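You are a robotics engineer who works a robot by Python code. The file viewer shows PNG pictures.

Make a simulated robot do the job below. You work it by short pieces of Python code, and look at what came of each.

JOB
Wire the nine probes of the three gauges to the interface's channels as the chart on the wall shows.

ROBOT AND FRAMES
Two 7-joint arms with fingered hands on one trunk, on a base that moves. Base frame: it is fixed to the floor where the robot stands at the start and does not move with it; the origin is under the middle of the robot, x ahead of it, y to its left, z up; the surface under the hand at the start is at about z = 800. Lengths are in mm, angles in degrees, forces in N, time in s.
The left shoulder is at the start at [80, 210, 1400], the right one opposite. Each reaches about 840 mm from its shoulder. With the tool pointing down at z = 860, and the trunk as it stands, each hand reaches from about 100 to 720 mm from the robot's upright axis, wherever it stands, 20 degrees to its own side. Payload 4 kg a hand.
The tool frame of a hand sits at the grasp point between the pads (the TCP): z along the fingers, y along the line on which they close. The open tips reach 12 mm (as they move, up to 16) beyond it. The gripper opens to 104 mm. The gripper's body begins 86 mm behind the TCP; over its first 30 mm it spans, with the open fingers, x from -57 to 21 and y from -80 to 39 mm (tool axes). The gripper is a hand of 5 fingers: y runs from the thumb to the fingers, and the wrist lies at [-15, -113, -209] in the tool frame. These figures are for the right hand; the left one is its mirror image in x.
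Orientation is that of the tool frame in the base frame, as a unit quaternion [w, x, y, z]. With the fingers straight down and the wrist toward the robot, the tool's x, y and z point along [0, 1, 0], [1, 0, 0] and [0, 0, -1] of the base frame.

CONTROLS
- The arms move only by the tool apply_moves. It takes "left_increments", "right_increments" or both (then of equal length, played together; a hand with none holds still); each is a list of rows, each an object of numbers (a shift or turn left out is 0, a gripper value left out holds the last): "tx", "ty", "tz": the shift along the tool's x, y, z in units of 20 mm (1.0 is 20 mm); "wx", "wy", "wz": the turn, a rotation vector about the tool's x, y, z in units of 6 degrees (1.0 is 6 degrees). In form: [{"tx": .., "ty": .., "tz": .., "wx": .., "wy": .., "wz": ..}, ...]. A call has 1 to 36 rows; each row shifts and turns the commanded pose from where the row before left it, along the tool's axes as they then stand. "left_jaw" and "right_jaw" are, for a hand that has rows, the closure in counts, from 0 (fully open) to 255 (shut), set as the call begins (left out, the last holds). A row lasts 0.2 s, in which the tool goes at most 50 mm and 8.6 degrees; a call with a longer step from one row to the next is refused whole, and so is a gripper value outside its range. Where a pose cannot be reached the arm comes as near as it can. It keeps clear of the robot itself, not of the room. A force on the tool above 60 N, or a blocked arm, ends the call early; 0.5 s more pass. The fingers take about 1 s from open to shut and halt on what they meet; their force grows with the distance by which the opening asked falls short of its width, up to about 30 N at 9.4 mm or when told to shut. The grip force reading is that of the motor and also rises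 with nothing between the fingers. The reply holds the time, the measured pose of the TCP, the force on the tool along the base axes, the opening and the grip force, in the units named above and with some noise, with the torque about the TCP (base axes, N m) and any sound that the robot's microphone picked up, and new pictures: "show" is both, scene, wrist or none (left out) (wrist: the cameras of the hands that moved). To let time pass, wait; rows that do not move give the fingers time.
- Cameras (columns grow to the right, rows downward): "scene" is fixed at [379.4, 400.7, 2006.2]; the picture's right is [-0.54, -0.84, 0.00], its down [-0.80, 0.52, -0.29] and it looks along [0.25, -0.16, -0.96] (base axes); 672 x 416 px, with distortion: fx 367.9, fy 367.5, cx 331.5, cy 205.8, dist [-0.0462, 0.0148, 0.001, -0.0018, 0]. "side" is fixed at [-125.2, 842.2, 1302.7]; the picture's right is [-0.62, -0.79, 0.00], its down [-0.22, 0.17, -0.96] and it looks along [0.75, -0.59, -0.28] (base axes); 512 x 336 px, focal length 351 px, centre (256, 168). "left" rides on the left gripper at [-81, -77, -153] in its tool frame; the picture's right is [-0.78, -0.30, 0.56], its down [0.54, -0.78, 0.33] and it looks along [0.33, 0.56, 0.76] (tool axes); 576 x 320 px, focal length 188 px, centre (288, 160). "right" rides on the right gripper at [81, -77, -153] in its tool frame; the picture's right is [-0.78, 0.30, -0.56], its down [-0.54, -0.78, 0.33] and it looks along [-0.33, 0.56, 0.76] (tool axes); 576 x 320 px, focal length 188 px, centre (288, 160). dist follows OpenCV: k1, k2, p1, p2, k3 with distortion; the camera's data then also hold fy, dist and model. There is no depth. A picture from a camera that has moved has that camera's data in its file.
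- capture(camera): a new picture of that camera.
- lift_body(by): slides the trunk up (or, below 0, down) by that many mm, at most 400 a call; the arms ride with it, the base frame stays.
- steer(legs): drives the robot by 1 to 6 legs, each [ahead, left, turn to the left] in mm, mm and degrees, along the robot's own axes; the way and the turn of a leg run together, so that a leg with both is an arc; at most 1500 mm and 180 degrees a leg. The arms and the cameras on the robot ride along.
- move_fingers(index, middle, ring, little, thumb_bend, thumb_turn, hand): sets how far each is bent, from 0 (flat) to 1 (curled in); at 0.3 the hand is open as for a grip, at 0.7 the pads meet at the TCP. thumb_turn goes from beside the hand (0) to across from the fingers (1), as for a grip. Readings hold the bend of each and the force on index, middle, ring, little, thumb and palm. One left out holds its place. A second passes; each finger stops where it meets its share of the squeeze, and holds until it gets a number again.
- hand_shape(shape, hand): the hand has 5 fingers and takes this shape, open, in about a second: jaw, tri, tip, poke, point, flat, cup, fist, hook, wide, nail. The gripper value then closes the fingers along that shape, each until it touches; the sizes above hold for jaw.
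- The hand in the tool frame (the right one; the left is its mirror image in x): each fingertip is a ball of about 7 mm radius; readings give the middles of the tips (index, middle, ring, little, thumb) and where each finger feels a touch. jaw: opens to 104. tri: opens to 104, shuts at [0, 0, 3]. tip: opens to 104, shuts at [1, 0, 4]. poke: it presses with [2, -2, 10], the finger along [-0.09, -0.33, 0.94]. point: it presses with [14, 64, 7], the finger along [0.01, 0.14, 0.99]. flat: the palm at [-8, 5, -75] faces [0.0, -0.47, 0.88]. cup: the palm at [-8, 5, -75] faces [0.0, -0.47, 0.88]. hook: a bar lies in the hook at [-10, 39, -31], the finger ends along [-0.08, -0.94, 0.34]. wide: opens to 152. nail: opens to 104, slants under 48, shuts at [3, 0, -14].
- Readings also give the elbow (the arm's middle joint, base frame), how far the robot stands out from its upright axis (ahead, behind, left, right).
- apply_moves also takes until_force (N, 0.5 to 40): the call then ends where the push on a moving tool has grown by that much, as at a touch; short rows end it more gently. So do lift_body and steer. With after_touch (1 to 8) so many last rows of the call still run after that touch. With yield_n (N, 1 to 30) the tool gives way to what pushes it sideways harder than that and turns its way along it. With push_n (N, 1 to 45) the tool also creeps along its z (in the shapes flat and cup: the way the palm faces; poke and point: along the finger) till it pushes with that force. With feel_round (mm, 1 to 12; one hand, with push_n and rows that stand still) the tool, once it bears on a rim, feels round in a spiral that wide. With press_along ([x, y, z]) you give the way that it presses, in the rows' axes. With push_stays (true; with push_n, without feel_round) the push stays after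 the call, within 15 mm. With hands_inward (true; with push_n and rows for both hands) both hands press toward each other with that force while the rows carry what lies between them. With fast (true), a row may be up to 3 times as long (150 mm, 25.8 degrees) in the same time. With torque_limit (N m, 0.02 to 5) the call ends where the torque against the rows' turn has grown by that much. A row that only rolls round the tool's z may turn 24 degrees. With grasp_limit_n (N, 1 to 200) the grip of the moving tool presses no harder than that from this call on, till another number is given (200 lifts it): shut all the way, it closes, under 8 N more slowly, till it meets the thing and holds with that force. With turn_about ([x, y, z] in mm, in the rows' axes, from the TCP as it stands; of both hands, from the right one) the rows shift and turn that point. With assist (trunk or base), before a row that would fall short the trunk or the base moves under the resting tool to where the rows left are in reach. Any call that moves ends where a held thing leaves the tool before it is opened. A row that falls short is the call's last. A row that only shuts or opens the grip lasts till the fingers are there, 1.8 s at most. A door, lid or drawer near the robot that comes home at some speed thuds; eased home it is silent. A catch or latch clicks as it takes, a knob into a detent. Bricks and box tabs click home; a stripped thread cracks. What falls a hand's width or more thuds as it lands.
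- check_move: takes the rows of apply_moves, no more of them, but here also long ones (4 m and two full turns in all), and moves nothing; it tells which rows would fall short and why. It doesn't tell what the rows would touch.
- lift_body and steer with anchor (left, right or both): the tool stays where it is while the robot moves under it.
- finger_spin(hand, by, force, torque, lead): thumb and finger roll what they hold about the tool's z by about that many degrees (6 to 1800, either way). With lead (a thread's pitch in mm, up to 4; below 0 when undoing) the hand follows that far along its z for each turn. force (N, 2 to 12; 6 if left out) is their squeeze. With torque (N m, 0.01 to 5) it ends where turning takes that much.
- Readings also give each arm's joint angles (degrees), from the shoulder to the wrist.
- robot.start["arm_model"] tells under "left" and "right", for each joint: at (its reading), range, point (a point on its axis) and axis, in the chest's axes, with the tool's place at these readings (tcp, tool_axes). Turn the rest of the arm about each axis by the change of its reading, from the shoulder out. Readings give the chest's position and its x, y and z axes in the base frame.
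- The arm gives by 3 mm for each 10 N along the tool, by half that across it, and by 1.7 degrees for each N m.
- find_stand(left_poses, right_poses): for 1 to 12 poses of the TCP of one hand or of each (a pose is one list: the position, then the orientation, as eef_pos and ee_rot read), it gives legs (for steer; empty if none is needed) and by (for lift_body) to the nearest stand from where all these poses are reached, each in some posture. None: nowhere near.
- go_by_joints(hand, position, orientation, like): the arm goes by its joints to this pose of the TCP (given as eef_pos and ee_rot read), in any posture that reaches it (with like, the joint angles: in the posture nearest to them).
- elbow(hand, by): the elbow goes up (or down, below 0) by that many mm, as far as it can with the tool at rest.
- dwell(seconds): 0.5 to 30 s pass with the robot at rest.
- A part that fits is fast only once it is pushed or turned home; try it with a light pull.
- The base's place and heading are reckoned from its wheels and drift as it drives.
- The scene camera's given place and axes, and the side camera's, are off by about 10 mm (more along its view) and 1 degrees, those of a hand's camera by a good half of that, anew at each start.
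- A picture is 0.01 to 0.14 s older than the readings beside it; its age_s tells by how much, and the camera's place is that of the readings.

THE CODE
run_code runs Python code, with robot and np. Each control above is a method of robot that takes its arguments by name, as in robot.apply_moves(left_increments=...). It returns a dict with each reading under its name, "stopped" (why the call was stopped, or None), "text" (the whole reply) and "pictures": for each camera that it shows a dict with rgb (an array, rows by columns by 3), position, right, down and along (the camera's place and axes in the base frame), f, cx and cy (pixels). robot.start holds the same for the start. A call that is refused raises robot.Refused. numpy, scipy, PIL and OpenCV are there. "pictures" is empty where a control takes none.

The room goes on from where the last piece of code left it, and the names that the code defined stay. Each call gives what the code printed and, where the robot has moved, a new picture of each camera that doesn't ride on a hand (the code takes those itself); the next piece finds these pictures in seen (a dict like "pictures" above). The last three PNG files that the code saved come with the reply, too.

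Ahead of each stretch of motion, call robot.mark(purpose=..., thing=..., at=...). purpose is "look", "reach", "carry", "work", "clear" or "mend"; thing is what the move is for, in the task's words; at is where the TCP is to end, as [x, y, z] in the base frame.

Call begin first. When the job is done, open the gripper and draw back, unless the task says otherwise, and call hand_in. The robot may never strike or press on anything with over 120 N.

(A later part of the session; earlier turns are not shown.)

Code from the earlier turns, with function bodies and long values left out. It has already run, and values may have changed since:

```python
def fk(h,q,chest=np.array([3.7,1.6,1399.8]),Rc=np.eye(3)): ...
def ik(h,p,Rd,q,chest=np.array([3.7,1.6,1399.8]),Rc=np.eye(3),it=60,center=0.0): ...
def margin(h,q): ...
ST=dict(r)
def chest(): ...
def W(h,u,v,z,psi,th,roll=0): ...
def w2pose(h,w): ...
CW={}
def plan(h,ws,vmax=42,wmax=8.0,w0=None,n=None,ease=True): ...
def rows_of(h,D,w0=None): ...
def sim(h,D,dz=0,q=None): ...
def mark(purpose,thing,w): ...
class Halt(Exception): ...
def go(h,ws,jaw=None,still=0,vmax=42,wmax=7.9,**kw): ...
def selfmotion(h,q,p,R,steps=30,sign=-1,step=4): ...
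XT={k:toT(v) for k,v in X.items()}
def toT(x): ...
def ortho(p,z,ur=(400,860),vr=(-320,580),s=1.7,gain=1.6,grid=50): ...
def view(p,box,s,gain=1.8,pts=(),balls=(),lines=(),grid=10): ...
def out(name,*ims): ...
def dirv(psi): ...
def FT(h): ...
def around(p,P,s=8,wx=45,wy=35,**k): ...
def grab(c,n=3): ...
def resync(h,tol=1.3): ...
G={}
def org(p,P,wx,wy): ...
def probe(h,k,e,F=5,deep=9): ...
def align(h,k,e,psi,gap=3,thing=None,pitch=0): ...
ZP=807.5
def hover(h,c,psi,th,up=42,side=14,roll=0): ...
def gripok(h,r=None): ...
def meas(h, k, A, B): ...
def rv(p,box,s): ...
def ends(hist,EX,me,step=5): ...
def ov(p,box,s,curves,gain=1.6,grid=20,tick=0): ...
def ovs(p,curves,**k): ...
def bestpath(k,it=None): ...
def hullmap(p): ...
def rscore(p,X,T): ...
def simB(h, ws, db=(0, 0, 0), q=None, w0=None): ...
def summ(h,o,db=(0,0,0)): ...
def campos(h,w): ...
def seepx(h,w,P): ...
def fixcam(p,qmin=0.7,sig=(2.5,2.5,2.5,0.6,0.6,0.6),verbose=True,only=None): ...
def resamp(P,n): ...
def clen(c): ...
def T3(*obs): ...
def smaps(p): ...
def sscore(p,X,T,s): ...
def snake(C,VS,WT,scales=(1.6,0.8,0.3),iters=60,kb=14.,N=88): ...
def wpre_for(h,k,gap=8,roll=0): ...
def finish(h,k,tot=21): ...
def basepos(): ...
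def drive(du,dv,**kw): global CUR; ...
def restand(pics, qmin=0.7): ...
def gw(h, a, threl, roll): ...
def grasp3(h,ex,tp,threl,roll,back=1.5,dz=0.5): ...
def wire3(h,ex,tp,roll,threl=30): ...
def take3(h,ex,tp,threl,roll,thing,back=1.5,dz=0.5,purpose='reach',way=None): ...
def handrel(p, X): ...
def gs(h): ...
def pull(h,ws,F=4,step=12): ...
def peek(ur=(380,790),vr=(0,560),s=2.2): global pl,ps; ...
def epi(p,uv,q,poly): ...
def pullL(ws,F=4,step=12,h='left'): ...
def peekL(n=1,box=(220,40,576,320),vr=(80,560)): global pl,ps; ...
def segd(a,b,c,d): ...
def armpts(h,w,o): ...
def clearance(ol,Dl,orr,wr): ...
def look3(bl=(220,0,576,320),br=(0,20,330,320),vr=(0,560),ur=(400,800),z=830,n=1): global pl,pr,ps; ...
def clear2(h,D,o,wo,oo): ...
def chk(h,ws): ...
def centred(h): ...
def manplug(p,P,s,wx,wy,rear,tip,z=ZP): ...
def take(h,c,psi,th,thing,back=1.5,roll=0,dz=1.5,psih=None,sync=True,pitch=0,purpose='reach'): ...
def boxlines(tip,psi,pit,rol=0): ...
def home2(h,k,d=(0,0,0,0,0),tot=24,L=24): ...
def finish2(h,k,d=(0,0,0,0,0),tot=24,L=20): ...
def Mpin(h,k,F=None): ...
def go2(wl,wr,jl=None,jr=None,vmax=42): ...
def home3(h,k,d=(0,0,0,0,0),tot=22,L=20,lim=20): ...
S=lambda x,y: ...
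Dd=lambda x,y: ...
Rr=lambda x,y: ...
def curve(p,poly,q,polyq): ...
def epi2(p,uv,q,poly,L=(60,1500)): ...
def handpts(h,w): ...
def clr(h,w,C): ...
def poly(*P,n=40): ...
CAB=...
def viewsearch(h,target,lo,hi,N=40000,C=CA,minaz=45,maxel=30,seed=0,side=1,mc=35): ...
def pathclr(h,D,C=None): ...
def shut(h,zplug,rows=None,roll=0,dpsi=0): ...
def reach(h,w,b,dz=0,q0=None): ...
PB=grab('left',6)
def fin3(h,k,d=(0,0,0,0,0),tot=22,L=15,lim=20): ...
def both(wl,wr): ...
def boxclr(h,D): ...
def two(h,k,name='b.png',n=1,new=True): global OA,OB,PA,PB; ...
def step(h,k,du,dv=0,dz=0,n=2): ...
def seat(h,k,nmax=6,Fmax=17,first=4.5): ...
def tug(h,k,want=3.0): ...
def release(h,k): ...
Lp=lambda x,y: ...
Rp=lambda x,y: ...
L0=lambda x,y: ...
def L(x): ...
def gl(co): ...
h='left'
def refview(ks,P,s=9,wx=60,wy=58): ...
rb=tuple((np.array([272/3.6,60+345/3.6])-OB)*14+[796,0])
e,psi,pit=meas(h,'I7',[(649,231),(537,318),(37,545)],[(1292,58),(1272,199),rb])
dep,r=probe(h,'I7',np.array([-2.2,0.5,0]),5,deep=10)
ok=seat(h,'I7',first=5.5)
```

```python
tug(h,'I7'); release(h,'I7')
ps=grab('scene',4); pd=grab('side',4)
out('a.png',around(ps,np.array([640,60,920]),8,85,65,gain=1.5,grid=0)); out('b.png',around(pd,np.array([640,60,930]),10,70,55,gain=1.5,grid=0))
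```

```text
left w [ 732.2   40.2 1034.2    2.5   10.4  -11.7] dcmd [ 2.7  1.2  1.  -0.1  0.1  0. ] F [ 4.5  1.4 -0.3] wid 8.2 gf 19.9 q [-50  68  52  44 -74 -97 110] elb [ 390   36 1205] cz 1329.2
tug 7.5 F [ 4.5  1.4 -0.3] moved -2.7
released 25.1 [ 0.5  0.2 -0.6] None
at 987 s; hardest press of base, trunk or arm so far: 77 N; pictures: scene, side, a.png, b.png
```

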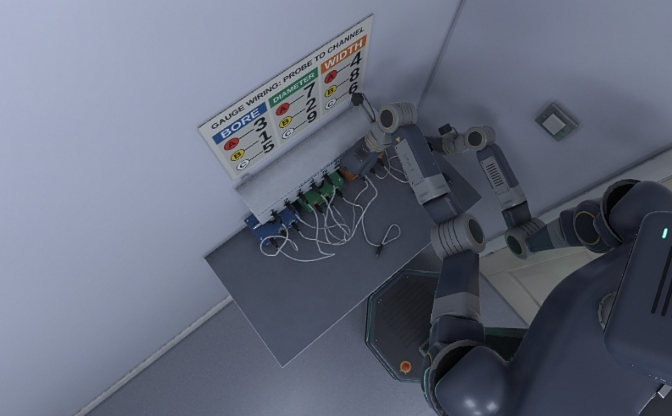

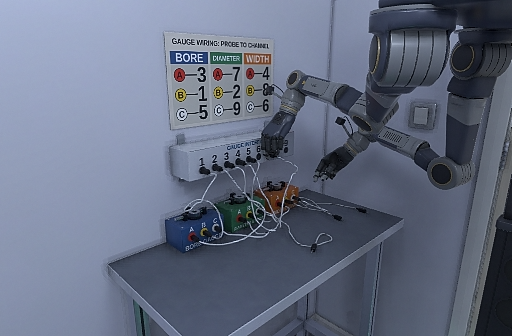

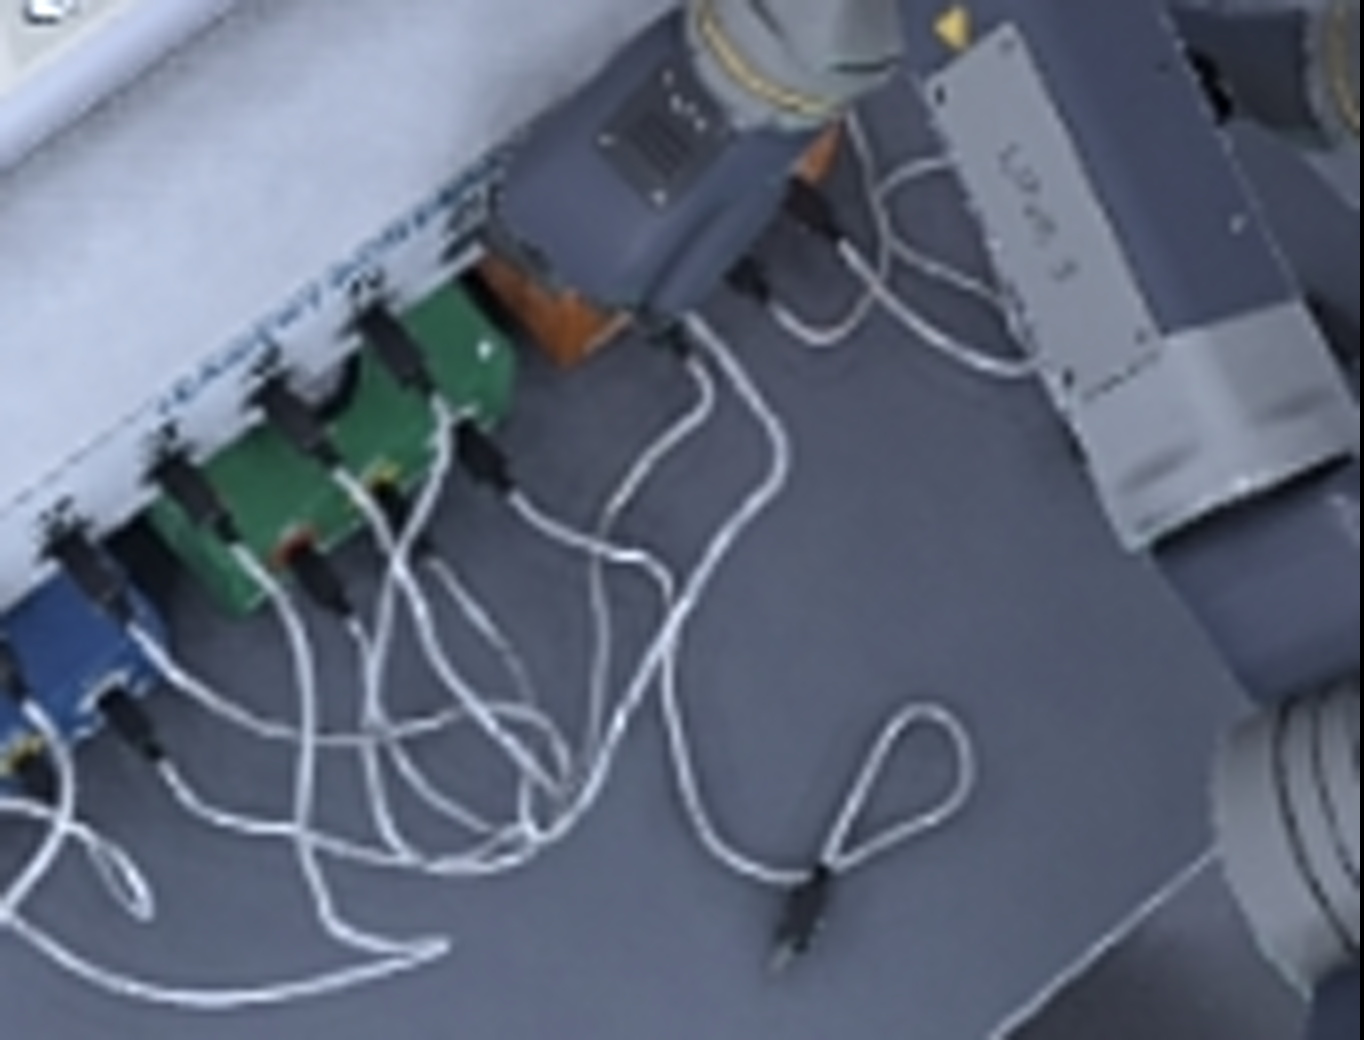

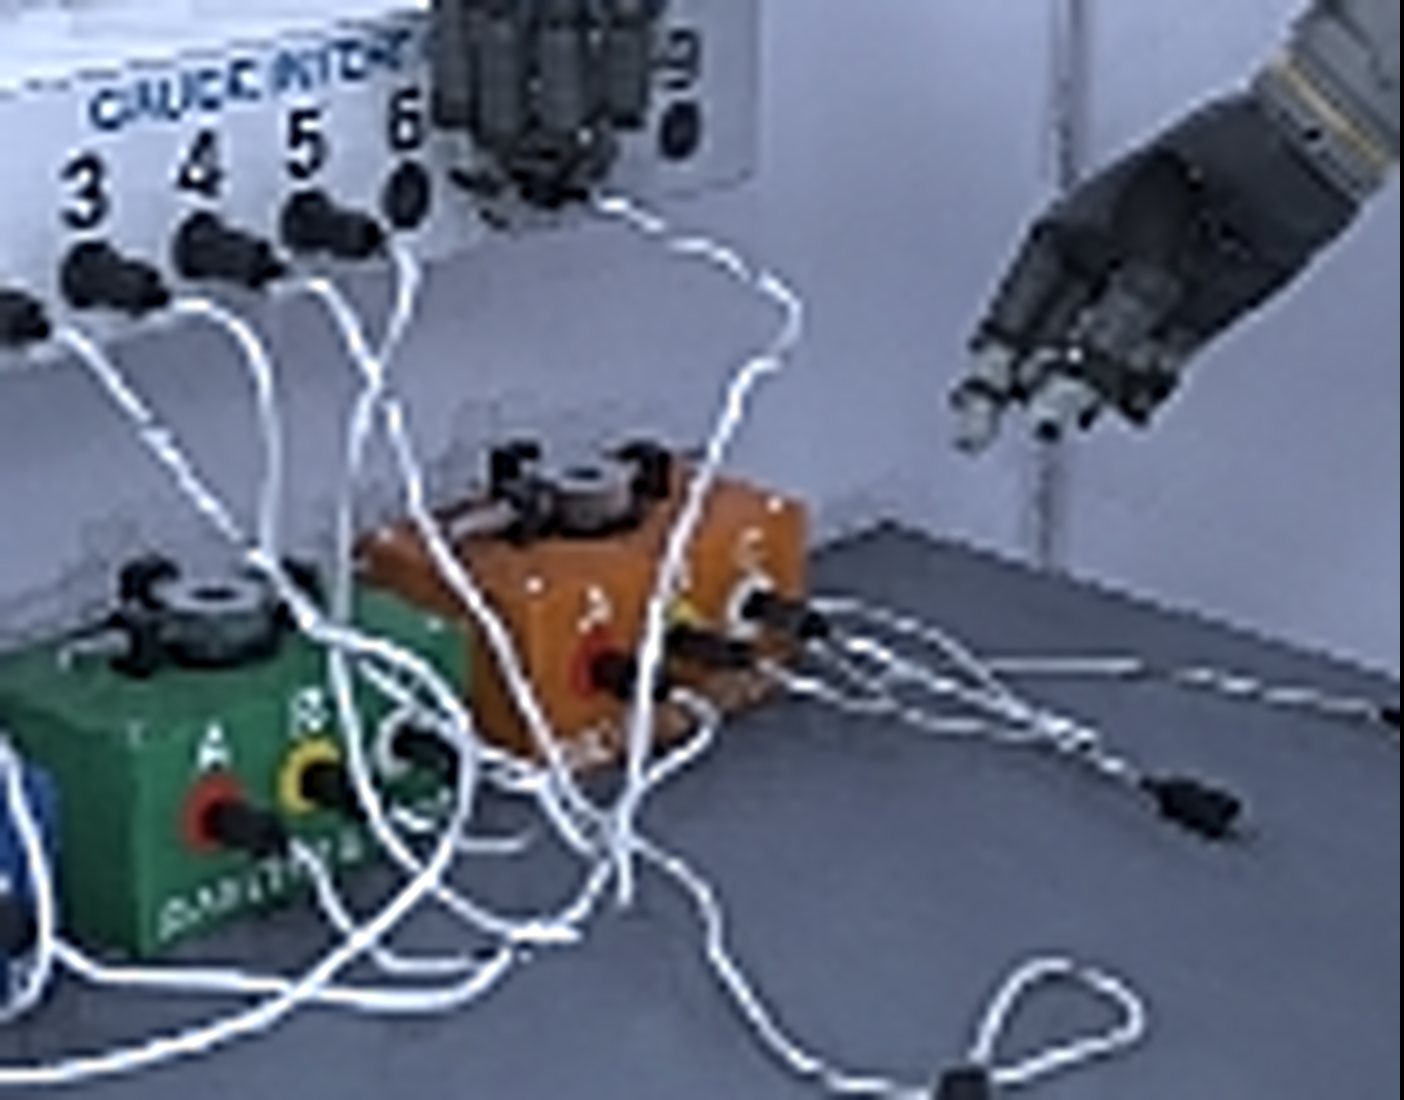

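```python
oS=org(ps,np.array([640,60,920]),85,65); oD=org(pd,np.array([640,60,930]),70,55)
S=lambda x,y:(ps,np.array([x,y])/8+oS); Dd=lambda x,y:(pd,np.array([x,y])/10+oD)
a1=T3(S(783,455),Dd(797,315)); a2=T3(S(445,943),Dd(465,730)); a3=T3(S(560,825),Dd(620,850))
CAB['L3']=poly((710,170,843),(640,195,835),(590,190,855),a3,a1,(710,40,1031))
CAB['L2']=poly((710,128,1031),(660,165,985),(610,225,920),(585,190,860),(620,240,845),(710,266,843))
CAB['L4']=poly((710,216,1031),(675,217,1026),(640,245,996),(600,262,982),a2,(580,275,882),(625,327,853),(710,350,845))
CA=np.vstack(list(CAB.values()))
PR_,rR=handpts('right',W('right',725,84,1034,0,13,14))
vs=viewsearch('left',XT['I6'],[450,150,880,-140,0,-40],[700,420,1120,-20,70,30],N=150000,minaz=50,maxel=27,seed=3,mc=28)
k=0
for z,w,az,el in vs[:900]:
    P_,r_=handpts('left',w); dm=(np.linalg.norm(P_[:,None]-PR_[None],axis=2)-r_[:,None]-rR[None]).min()
    a=seepx('left',w,XT['I6']); b=seepx('left',w,XT['I9'])
    if dm<45 or a[0]>520 or a[1]<35 or el<10 or not(35<b[1]<290 and (b[0]>325 or b[1]<95) and b[0]<540): continue
    o=sim('left',plan('left',[w],n=8))
    if max(a_[1] for a_ in o)<1 and margin('left',o[-1][0]).min()>10:
        print(np.round(w),z,round(az),round(el),round(dm),np.round(campos('left',w)[0]),a,b,summ('left',o)); k+=1
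        if k>11: break
```

```text
[ 620.8   40.6 1007.8] [np.float64(0.0), np.float64(0.0)]
[569.5 235.9 944.6] [np.float64(0.2), np.float64(0.2)]
[582.9 163.5 882.1] [np.float64(0.9), np.float64(0.9)]
[587. 340. 942. -67.  58. -25.] 263.0 59 12 256 [ 547.  418. 1110.] [502. 137. 263.] [539. 171. 309.] q[-8, 19, 68, 86, 33, -99, 1] err0 m16/16 elb[317, 223, 1044]
[595. 345. 950. -46.  61. -39.] 263.0 61 12 251 [ 553.  434. 1112.] [498. 241. 263.] [516. 286. 309.] q[-23, 13, 77, 94, 34, -91, 30] err0 m24/23 elb[280, 210, 1036]
[624. 347. 948. -53.  65. -36.] 269.0 64 11 245 [ 577.  441. 1106.] [485. 236. 269.] [504. 275. 320.] q[-13, 21, 73, 85, 31, -92, 20] err0 m23/23 elb[325, 212, 1048]
[589. 339. 950. -47.  63. -34.] 270.0 58 11 250 [ 532.  424. 1110.] [492. 230. 270.] [513. 278. 313.] q[-57, 0, 102, 96, 48, -79, 35] err0 m36/23 elb[215, 237, 1029]
[559. 335. 950. -84.  50. -13.] 277.0 53 14 245 [ 515.  395. 1124.] [447.  43. 277.] [500.  58. 320.] q[-79, -31, 99, 87, 78, -74, 1] err0 m28/23 elb[178, 397, 1070]
[555. 341. 988. -42.  54. -35.] 277.0 55 18 245 [ 517.  412. 1159.] [497. 212. 277.] [529. 264. 310.] q[-45, 6, 96, 109, 35, -94, 37] err0 m21/21 elb[237, 216, 1031]
[579. 341. 975. -49.  58. -31.] 277.0 56 16 245 [ 529.  414. 1143.] [491. 205. 277.] [525. 252. 312.] q[-58, -11, 94, 102, 52, -77, 41] err0 m38/23 elb[181, 289, 1034]
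[506. 322. 955. -64.  60. -39.] 281.0 53 12 276 [ 495.  420. 1118.] [501. 111. 281.] [522. 153. 339.] q[-54, -7, 101, 98, 54, -98, 27] err0 m17/14 elb[192, 268, 1031]
[529. 319. 975. -60.  55. -31.] 283.0 51 16 244 [ 499.  394. 1147.] [487. 125. 283.] [525. 165. 325.] q[-56, 1, 105, 105, 45, -97, 23] err0 m18/18 elb[217, 235, 1029]
[604. 373. 963. -50.  63. -32.] 283.0 62 13 265 [ 547.  454. 1125.] [491. 237. 283.] [517. 279. 324.] q[-11, 18, 72, 91, 34, -93, 19] err0 m22/22 elb[309, 219, 1042]
[525. 304. 948. -77.  64. -32.] 284.0 54 11 262 [ 512.  406. 1107.] [464.  77. 284.] [489. 113. 350.] q[-67, -18, 99, 90, 70, -88, 20] err0 m27/22 elb[173, 327, 1043]
[566. 330. 975. -74.  50. -14.] 285.0 52 17 227 [ 513.  383. 1149.] [459.  87. 285.] [516. 107. 318.] q[-71, -25, 97, 97, 69, -74, 13] err0 m36/23 elb[167, 364, 1057]
at 987 s; hardest press of base, trunk or arm so far: 77 N; pictures: none, as the robot has not moved
```

```python
wVL=W('left',570,338,978,-62,54,-24); w0=CW['left'].copy()
wl=[w0+[-10,2,28,0,0,0],W('left',625,120,1105,-18,18,-14),W('left',555,290,1050,-48,40,-20),wVL]
cR=np.array([548,-246,ZP]); wg,wh=hover('right',cR,183,12,up=44,side=6); wh[5]=7
wr=[W('right',600,-180,915,125,28,12),wh]
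both(wl,wr); print(campos('left',wVL)[0],[seepx('left',wVL,XT[k]) for k in('I6','I8','I9')])
wx=[wh-[0,0,44,0,0,0],W('right',480,-242,845,180,16,9),W('right',385,-232,865,175,18,13),W('right',365,-140,960,150,24,14),W('right',420,-40,1070,100,24,12),W('right',530,45,1075,50,16,12),W('right',640,78,1050,12,12,14),W('right',705,84,1034,0,12,14)]
D=plan('right',wx[1:],w0=wx[0]); o=sim('right',np.vstack([plan('right',wr),D]))[-len(D):]
for w,a in list(zip(D,o))[::3]: print(np.round(w),np.round(a[0]),round(a[1],1),np.round(a[2]),np.round(a[3]))
```

```text
17 L q[-16, 53, 106, 98, -10, -109, -30] err0 m6/6 elb[456, 169, 1152] 
   R q[58, 39, -65, 63, 64, -97, -92] err0 m18/16 elb[314, -331, 1090] elb vmin -331 wrist [ 614. -337. 1071.]
L [17, 31, 47, 62, 77, 86, 86, 87, 89, 88, 80, 72, 68, 66, 58, 48, 44]
R [133, 139, 145, 151, 158, 164, 171, 176, 180, 185, 190, 197, 203, 207, 211, 216, 218]
arms (190, 0, (1, 2), (1, 3)) box L [12, 27, 48, 67, 86, 103, 115, 126, 135, 143, 151, 157, 159, 156, 151, 145, 143] R [81, 85, 88, 92, 84, 78, 73, 68, 64, 61, 58, 55, 52, 50, 47, 45, 44]
[ 528.   401.9 1151.3] [array([487., 139., 278.]), array([520., 163., 302.]), array([534., 174., 313.])]
[ 531. -249.  824.  182.   13.    7.] [ 61.  36. -69.  61.  63. -93. -93.] 0.0 [ 301. -326. 1082.] [ 598. -333. 1037.]
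[ 415. -237.  856.  177.   17.   12.] [ 100.   31.  -99.   91.   57. -100.  -80.] 0.1 [ 187. -318. 1072.] [ 487. -312. 1070.]
[ 367. -172.  928.  159.   23.   14.] [  98.   59. -121.  114.   80.  -74.  -37.] 0.0 [ 182. -426. 1183.] [ 433. -267. 1137.]
[ 371. -108. 1000.  136.   24.   14.] [  93.   70. -120.  131.   77.  -59.    3.] 0.0 [ 202. -451. 1234.] [ 397. -224. 1207.]
[ 400.  -63. 1057.  113.   24.   12.] [  84.   71. -111.  142.   61.  -60.   49.] 0.1 [ 246. -453. 1237.] [ 373. -182. 1262.]
[ 438.  -20. 1072.   90.   23.   12.] [  59.   62. -103.  143.   39.  -83.   93.] 0.0 [ 356. -404. 1191.] [ 365. -116. 1278.]
[ 491.   23. 1074.   66.   19.   12.] [  25.   64.  -90.  129.   38. -106.  125.] 0.0 [ 469. -299. 1198.] [ 393.  -22. 1287.]
[ 550.   54. 1073.   42.   15.   12.] [   9.   74.  -87.  108.   50. -111.  146.] 0.0 [ 514. -231. 1246.] [ 454.   60. 1291.]
[ 618.   74. 1056.   18.   12.   14.] [   0.   79.  -88.   83.   59. -108.  157.] 0.0 [ 526. -185. 1270.] [ 543.  115. 1278.]
[ 705.   84. 1034.    0.   12.   14.] [ -11.   80.  -87.   51.   60. -102.  156.] 0.0 [ 525. -129. 1273.] [ 647.  145. 1257.]
at 987 s; hardest press of base, trunk or arm so far: 77 N; pictures: none, as the robot has not moved
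```

```python
wl=[w0+[-10,2,28,0,0,0],W('left',600,110,1100,-30,18,-12),W('left',515,280,1040,-60,38,-14),wVL]
wh[5]=8; wr=[W('right',610,-170,900,120,26,12),wh]
both(wl,wr)
c_=robot.check_move(right_increments=rows_of('right',plan('right',wr))); print({k_:v_ for k_,v_ in c_.items() if k_!='pictures'})
```

```text
17 L q[-19, 44, 101, 98, 0, -109, -20] err0 m6/3 elb[423, 167, 1117] 
   R q[57, 37, -60, 64, 59, -99, -92] err0 m16/16 elb[313, -319, 1082] elb vmin -319 wrist [ 614. -333. 1072.]
L [18, 34, 48, 60, 73, 87, 98, 99, 103, 109, 93, 83, 78, 73, 68, 52, 44]
R [131, 134, 138, 142, 147, 153, 159, 162, 165, 170, 177, 185, 192, 201, 207, 214, 217]
arms (189, 0, (1, 2), (1, 3)) box L [12, 34, 57, 75, 92, 108, 123, 138, 152, 165, 175, 183, 188, 184, 169, 150, 143] R [79, 79, 80, 82, 84, 88, 87, 82, 77, 73, 68, 64, 59, 55, 52, 49, 47]
{'stopped': None, 'text': 'every row is in reach\nright fingertips at the last pose, as now bent (base frame): [[562.0, -172.0, 851.0], [583.0, -185.0, 902.0], [602.0, -185.0, 908.0], [614.0, -184.0, 912.0], [569.0, -212.0, 858.0]]', 'every row is in reach': '', 'right fingertips at the last pose, as now bent (base frame)': [[562.0, -172.0, 851.0], [583.0, -185.0, 902.0], [602.0, -185.0, 908.0], [614.0, -184.0, 912.0], [569.0, -212.0, 858.0]]}
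at 987 s; hardest press of base, trunk or arm so far: 77 N; pictures: scene, side
```

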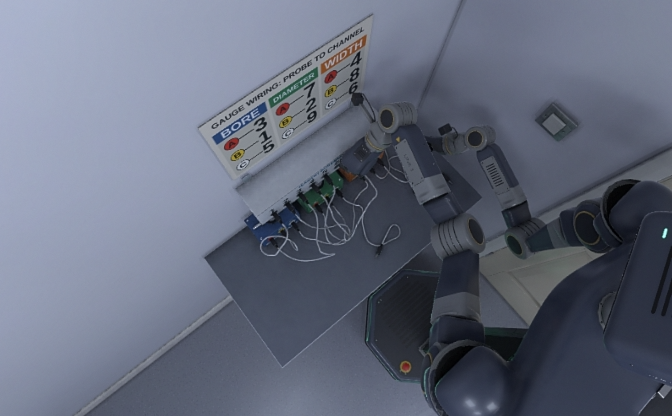

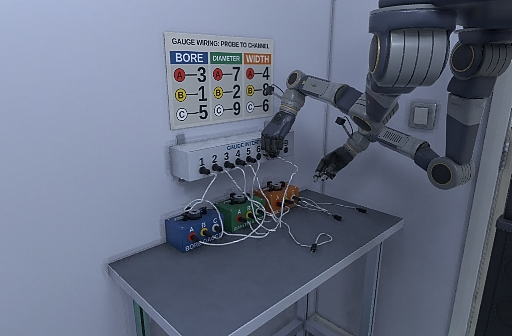

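```python
for w in [wh,W('right',550,-246,812,183,12,8),W('right',550,-246,812,183,12,0),W('right',460,-243,835,181,14,10)]:
    q=sim('right',plan('right',[wr[0],w]))[-1][0]; pp,RR=w2pose('right',w)
    print(np.round(w)); 
    for q_,e_ in selfmotion('right',q,pp,RR,steps=16,step=6)[::3]: print('   ',np.round(q_).astype(int),np.round(e_))
```

```text
[ 551. -252.  857.  183.   12.    8.]
    [  55   35  -56   64   56 -100  -93] [ 314. -310. 1076.]
    [  49   31  -43   64   47 -104  -96] [ 317. -284. 1064.]
    [  42   29  -30   64   39 -107 -100] [ 322. -260. 1057.]
    [  34   27  -16   64   32 -110 -103] [ 329. -238. 1052.]
    [  26   27   -3   64   24 -111 -107] [ 337. -217. 1051.]
    [  17   27   11   64   17 -113 -110] [ 346. -197. 1052.]
[ 550. -246.  812.  183.   12.    8.]
    [ 51  33 -52  56  52 -95 -98] [ 317. -293. 1069.]
    [  45   30  -39   56   44  -98 -101] [ 319. -269. 1059.]
    [  38   27  -25   56   36 -101 -104] [ 324. -247. 1053.]
    [  30   26  -11   56   28 -103 -107] [ 330. -226. 1050.]
    [  22   26    3   56   21 -104 -111] [ 338. -207. 1050.]
    [  14   27   16   56   13 -105 -114] [ 347. -188. 1051.]
[ 550. -246.  812.  183.   12.    0.]
    [  50   35  -50   49   59  -96 -105] [ 325. -299. 1075.]
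    [  45   32  -36   49   50 -100 -107] [ 329. -277. 1065.]
    [  38   30  -22   49   41 -102 -110] [ 334. -256. 1060.]
    [  31   29   -9   49   33 -104 -113] [ 342. -236. 1057.]
    [  24   29    5   49   24 -106 -116] [ 351. -217. 1057.]
    [  17   30   19   49   15 -107 -119] [ 362. -199. 1059.]
[ 460. -243.  835.  181.   14.   10.]
    [  71   15  -54   81   35 -109  -99] [ 239. -233. 1035.]
    [  61   12  -40   81   30 -110 -102] [ 245. -216. 1032.]
    [  50   11  -27   81   26 -112 -104] [ 250. -202. 1030.]
    [  39   10  -13   81   23 -112 -106] [ 255. -191. 1029.]
    [  29   10   -2   81   20 -113 -108] [ 259. -182. 1029.]
    [  29   10   -1   81   20 -113 -108] [ 259. -182. 1029.]
at 987 s; hardest press of base, trunk or arm so far: 77 N; pictures: none, as the robot has not moved
```

```python
mark('reach',"WIDTH C's free plug",wg)
go2(wl,wr)
p=grab('right',2); pl=grab('left',3); ps=grab('scene',3)
out('a.png',around(p,cR,12,55,40,gain=2.0,grid=0)); out('b.png',view(pl,(250,0,576,320),3.2,gain=1.6)); out('c.png',ortho(ps,815,ur=(420,850),vr=(-320,200),s=2.2))
```

```text
left w [570.8 335.3 980.4 -62.   53.8 -24.1] dcmd [ 0.8 -2.7  2.4 -0.  -0.2 -0.1] F [-0.7 -0.4  0.7] wid 25.1 gf 0.0 q [-72 -17 105 100  58 -80  29] elb [ 181  327 1042] cz 1328.8
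right w [ 551.6 -253.8  858.   182.9   11.7    8. ] dcmd [ 0.5 -2.   0.9 -0.1 -0.3  0. ] F [-0.1  0.5  0.2] wid 26.0 gf 0.0 q [  43   29  -31   64   40 -107 -100] elb [ 320 -261 1060] cz 1328.8
at 992 s; hardest press of base, trunk or arm so far: 77 N; pictures: scene, side, a.png, b.png, c.png
```

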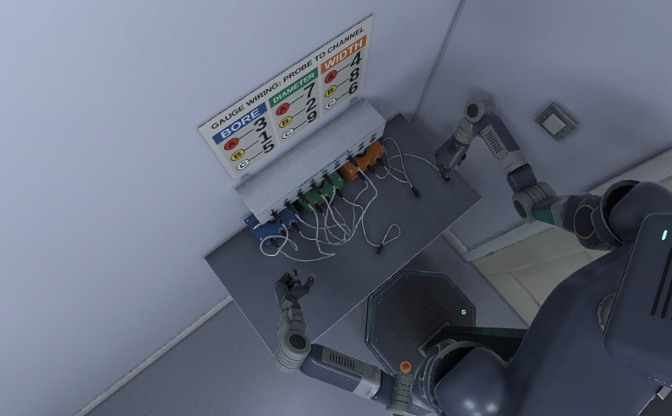

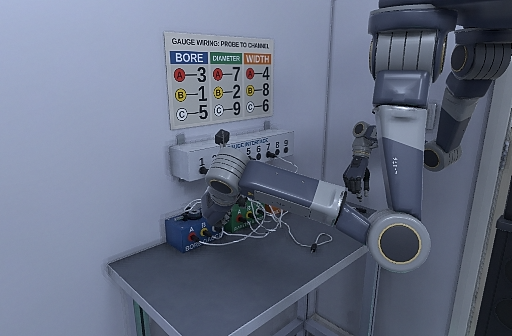

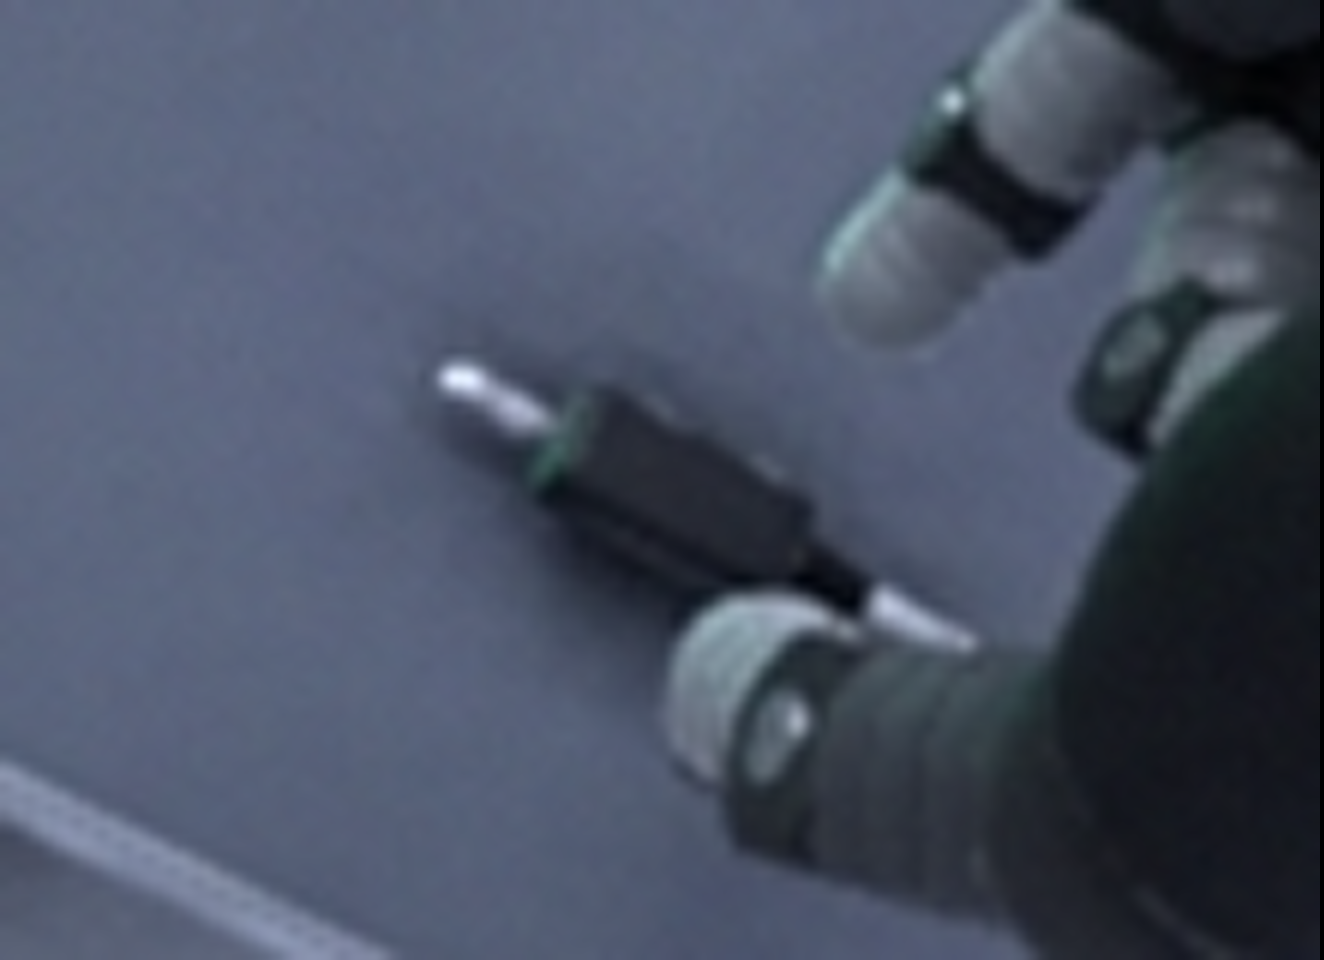

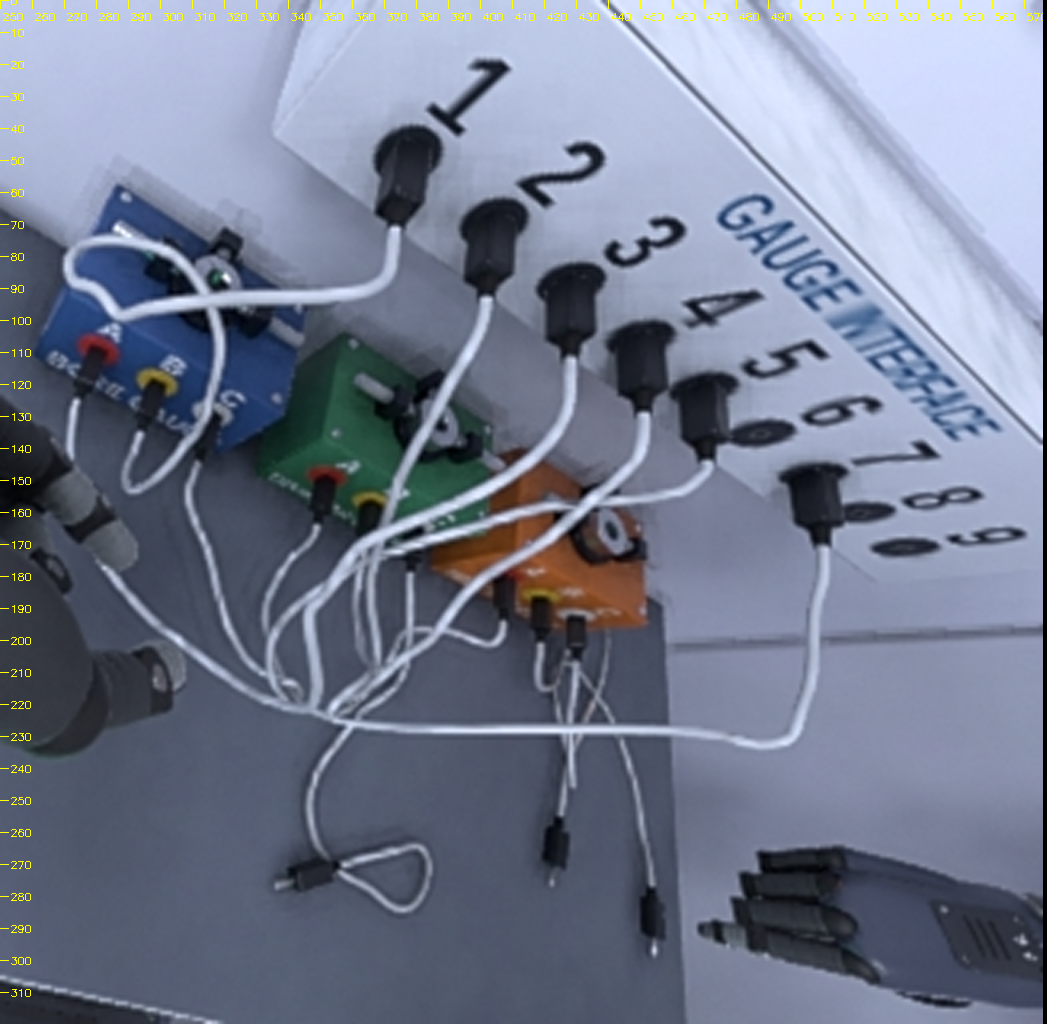

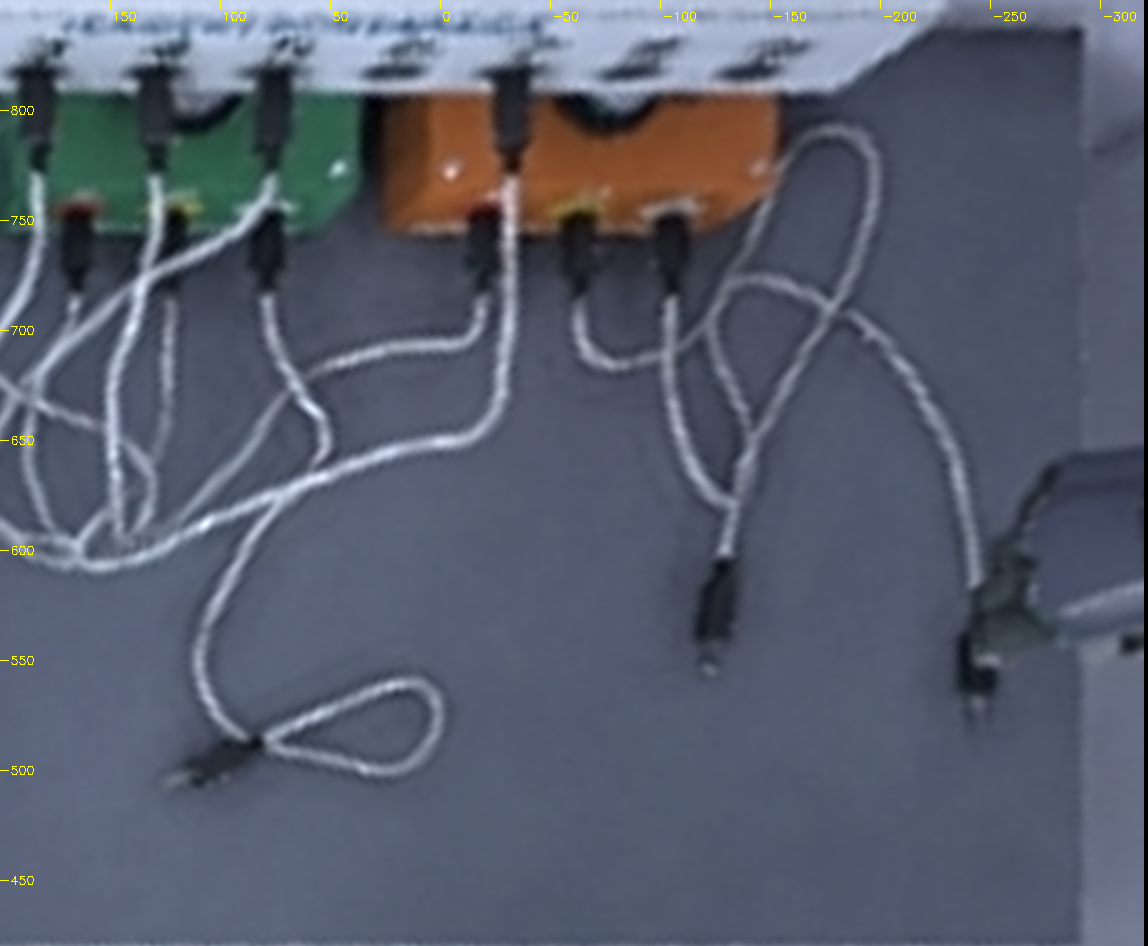

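```python
h='right'
c,psi=manplug(p,cR,12,55,40,(872,603),(440,371)); c=c+dirv(psi+90)*1.5
take(h,c,psi,12,"WIDTH C's free plug",roll=5,back=2.0,dz=2.0)
w0=CW[h].copy(); end=W(h,440,-243,835,181,14,10)
ws=[w0+[-22,0,14,0,1,2],end]; chk(h,ws)
mark('work',"draw WIDTH C's lead free",end)
r=pullL(ws,F=3,step=14,h=h)
pl=grab('left',2); ps=grab('scene',3); out('b.png',view(pl,(380,170,500,320),7,gain=1.7)); out('c.png',ortho(ps,815,ur=(380,850),vr=(-320,100),s=2.2))
```

```text
manual [ 548.8 -246.5  807.5] -179.4 len 52.7
right w [ 552.2 -246.7  814.4  180.8   12.2    5.1] dcmd [0.7 0.9 1.3 0.1 0.2 0.1] F [ 0.6 -0.5  0.5] wid 25.9 gf 0.0 q [  42   29  -30   54   42 -100 -104] elb [ 321 -257 1057] cz 1328.8
trim [ 0.   0.  -0.8  0.   0.   0. ]
grip 10.7 [9.4, 0.1, 0.0, 0.0, 8.7, 0.0] [[0.6, 6.7, 3.9], None, None, None, [0.2, -7.7, 1.7]] [ 0.3 -1.3  0.8]
{'th': 12.138943375007933, 'dz': 2.992546195255386, 'roll': 5, 'dpsi': 0.0} [ 549.5 -247.5  810.5]
pinch middle [ 0.4 -0.5  2.8]
4 every row is in reach
right w [ 439.3 -243.   836.4  181.    14.1    9.8] dcmd [-0.7 -0.   1.4 -0.   0.1 -0.2] F [1.1 0.1 0.1] wid 10.2 gf 9.6 q [  59    8  -33   84   25 -113 -107] elb [ 235 -189 1028] cz 1329.3
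[7.5, 0.1, 0.0, 0.0, 7.4, 0.0] [[1.8, 6.1, 4.6], None, None, None, [1.3, -8.3, 3.0]]
at 1002 s; hardest press of base, trunk or arm so far: 77 N; pictures: scene, side, b.png, c.png
```

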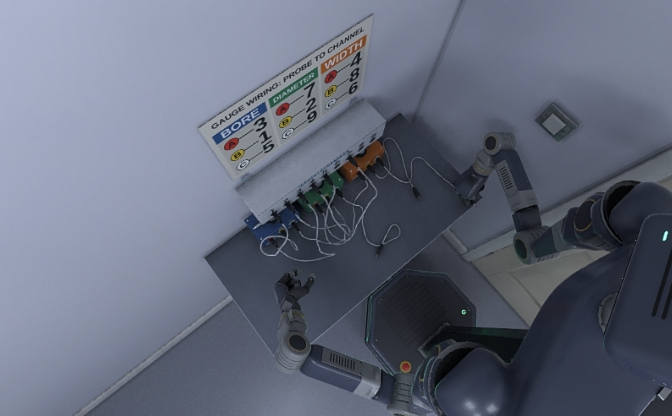

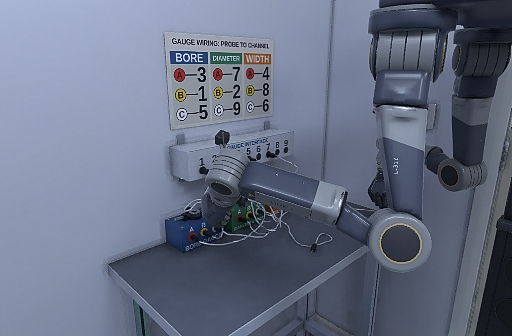

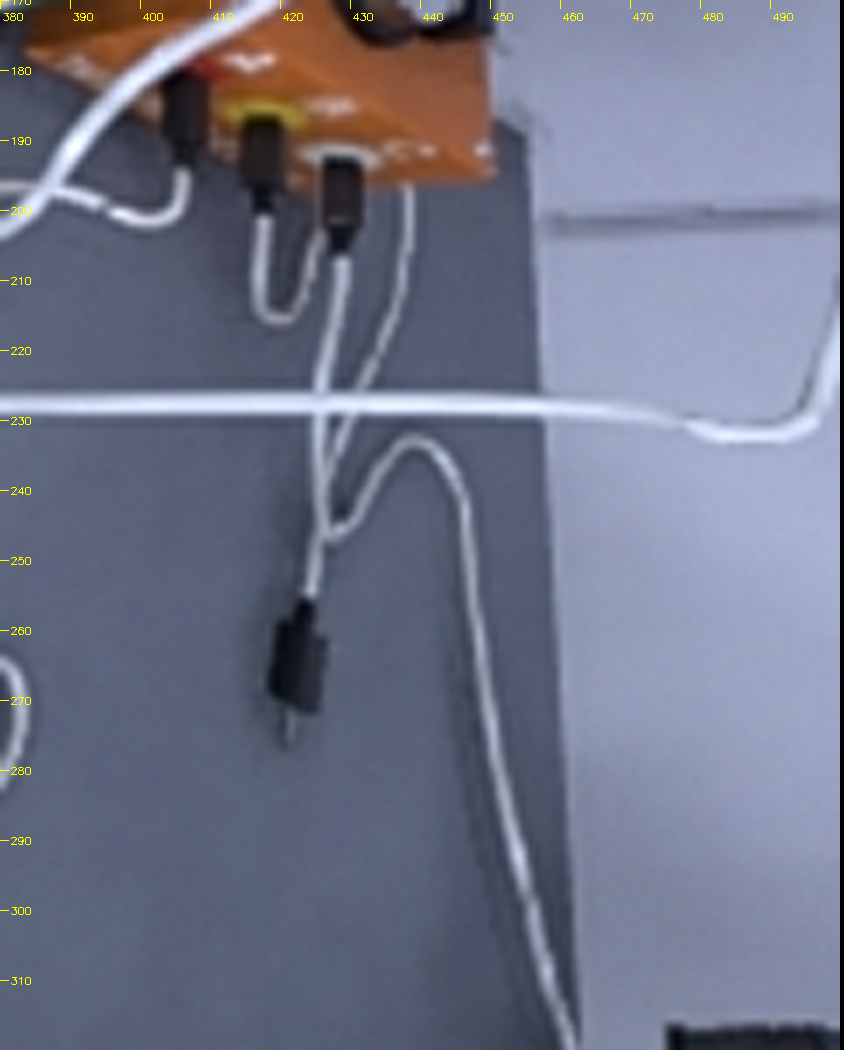

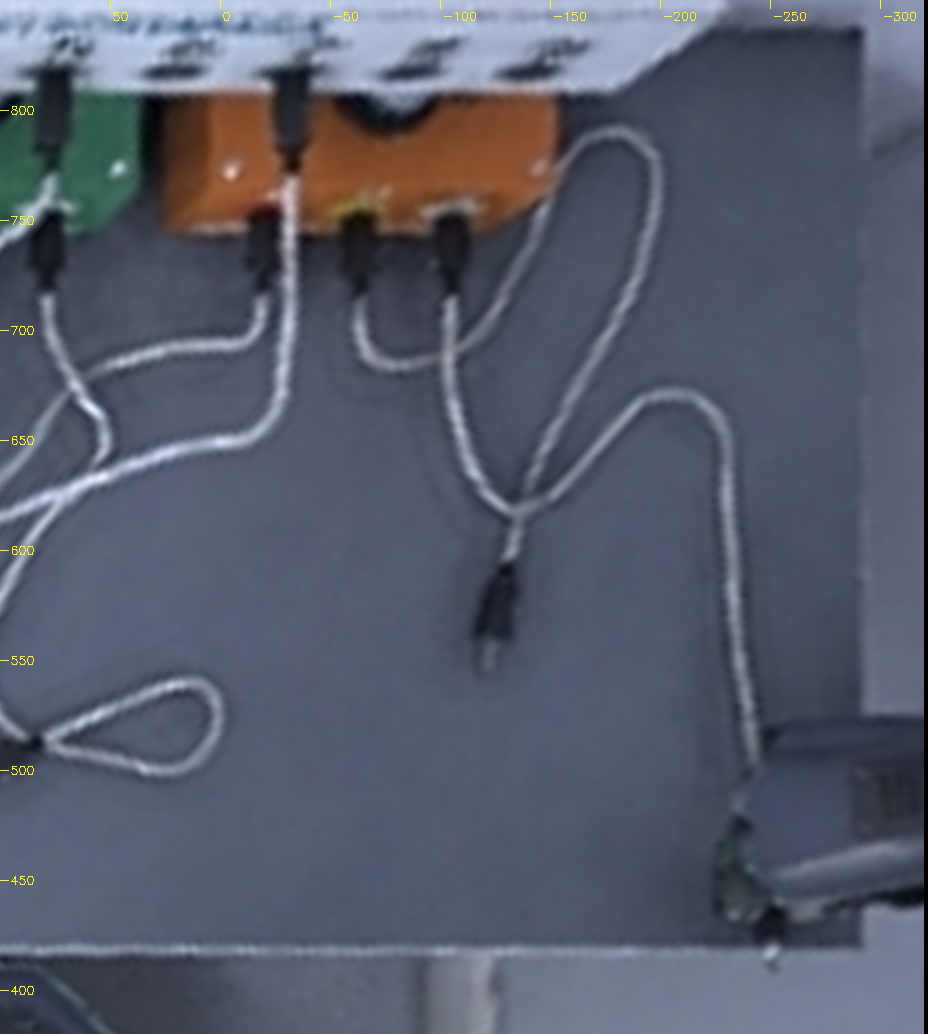

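```python
def simlow(h,D,q=None):
    q=np.array(ST[h+'_joint angles']) if q is None else q; ch,Rc=chest(); out_=[]
    for w in D:
        p_,R_=w2pose(h,w); q,e=ik(h,p_,R_,q,ch,Rc,center=1,it=25)
        def cost(q): m=margin(h,q); return toT(fk(h,q,ch,Rc)[2][3])[2]+(np.maximum(12-m,0)**2).sum()*1.5
        for _ in range(3):
            t,Rr,pts,axs=fk(h,q,ch,Rc); J=np.vstack([np.cross(axs,t-pts).T,200*axs.T]); n_=np.linalg.svd(J)[2][-1]
            c_=[q]+[ik(h,p_,R_,q+n_*s*4,ch,Rc)[0] for s in(1,-1)]; q=min(c_,key=cost)
        pts=fk(h,q,ch,Rc)[2]; out_.append((q,e,toT(pts[3]),toT(pts[5])))
    return out_
resync(h,1.8); wp=wpre_for(h,'I6',12,14); print(wp,G[h])
ws=[W(h,490,-135,875,140,18,6),W(h,515,-5,935,105,22,2),W(h,560,72,1030,65,20,6),W(h,640,90,1056,20,14,12),wp]
D=plan(h,ws); o=simlow(h,D)
for w,a in list(zip(D,o))[1::3]: print(np.round(w),np.round(a[0]),round(a[1],1),np.round(a[2]),np.round(a[3]))
print(summ(h,o),[a[0] for a in pathclr(h,D)],boxclr(h,[wp+[26,0,0,0,0,0]])); chk(h,ws)
print(clear2(h,D,o,CW['left'],sim('left',[CW['left']])[0]))
```

```text
[ 705.7   82.6 1036.    -0.    12.1   14. ] {'th': 12.138943375007933, 'dz': 2.992546195255386, 'roll': 5, 'dpsi': 0.0, 'back': 2.0}
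[ 457. -216.  844.  169.   15.    9.] [  71.   10.  -50.   85.   34. -108.  -89.] 0.0 [ 228. -205. 1031.] [ 509. -309. 1057.]
[ 485. -152.  868.  146.   17.    7.] [  59.    3.  -38.   93.   36. -100.  -64.] 0.0 [ 218. -168. 1029.] [ 497. -270. 1075.]
[503. -68. 902. 123.  20.   4.] [ 28.  -8. -17. 106.  33. -84. -34.] 0.0 [ 175. -143. 1034.] [ 464. -196. 1099.]
[520.  10. 949.  99.  22.   2.] [ -6. -10. -10. 116.  12. -68.  14.] 0.0 [ 159. -176. 1037.] [ 430.  -97. 1141.]
[ 546.   60. 1013.   75.   21.    5.] [-40.   8.   2. 116. -16. -89.  57.] 0.0 [ 244. -151. 1029.] [ 430.   -0. 1212.]
[ 579.   80. 1042.   52.   19.    8.] [ -53.   25.   10.  103.  -32. -104.   75.] 0.0 [ 291.  -75. 1049.] [ 461.   71. 1249.]
[ 623.   89. 1055.   28.   15.   11.] [ -66.   45.   35.   84.  -54. -104.   84.] 0.0 [ 299.   23. 1104.] [ 528.  122. 1271.]
[ 692.   85. 1041.    4.   12.   14.] [ -53.   58.   36.   57.  -58. -104.  108.] 0.0 [ 366.   42. 1158.] [ 629.  144. 1263.]
q[-49, 60, 32, 51, -54, -104, 113] err0 m11/4 elb[384, 34, 1164] [202, 189, 173, 157, 145, 130, 114, 104, 88, 67, 52, 37, 32, 33, 35, 35, 37, 39, 40, 41, 39, 32, 21, 15] [6]
24 every row is in reach
(264, 17, (1, 2), (1, 2))
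at 1002 s; hardest press of base, trunk or arm so far: 77 N; pictures: scene, side
```

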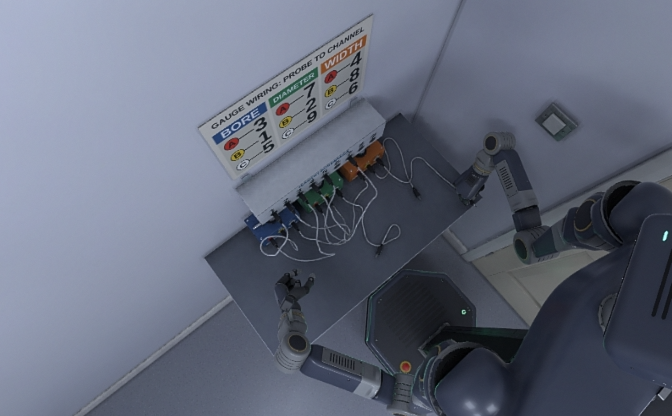

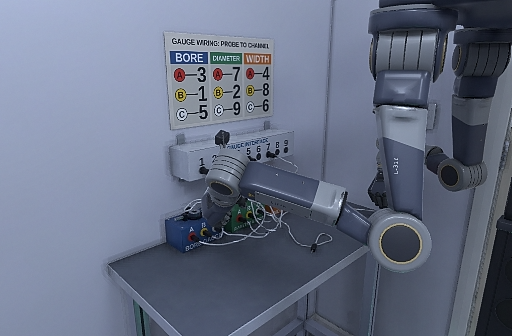

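```python
mark('carry',"WIDTH C's free plug to channel 6",wp)
go(h,ws); print(gripok(h),ST['right_touch'],ST['right_finger forces'])
two(h,'I6'); out('c.png',view(PB,(330,80,576,320),4,gain=1.6)); refview(['I4','I5','I6','I7'],XT['I6']+[-20,0,0],8,56,70)
```

```text
right w [ 704.8   84.2 1034.3   -0.    11.9   13.7] dcmd [-1.   1.6 -1.7 -0.  -0.2 -0.3] F [-0.2  0.1 -1.4] wid 10.4 gf 9.0 q [ -43   57   14   52  -40 -110  118] elb [ 403    4 1148] cz 1328.4
True [[0.8, 5.7, 4.2], None, None, None, [1.2, -7.5, 2.7]] [8.2, 0.0, 0.0, 0.1, 8.0, 0.1]
model hole A [143. 218.] B [1173.  153.] touch [0.8, 5.7, 4.2] [1.2, -7.5, 2.7] 8.2
at 1008 s; hardest press of base, trunk or arm so far: 77 N; pictures: scene, side, b.png, c.png, a.png
```

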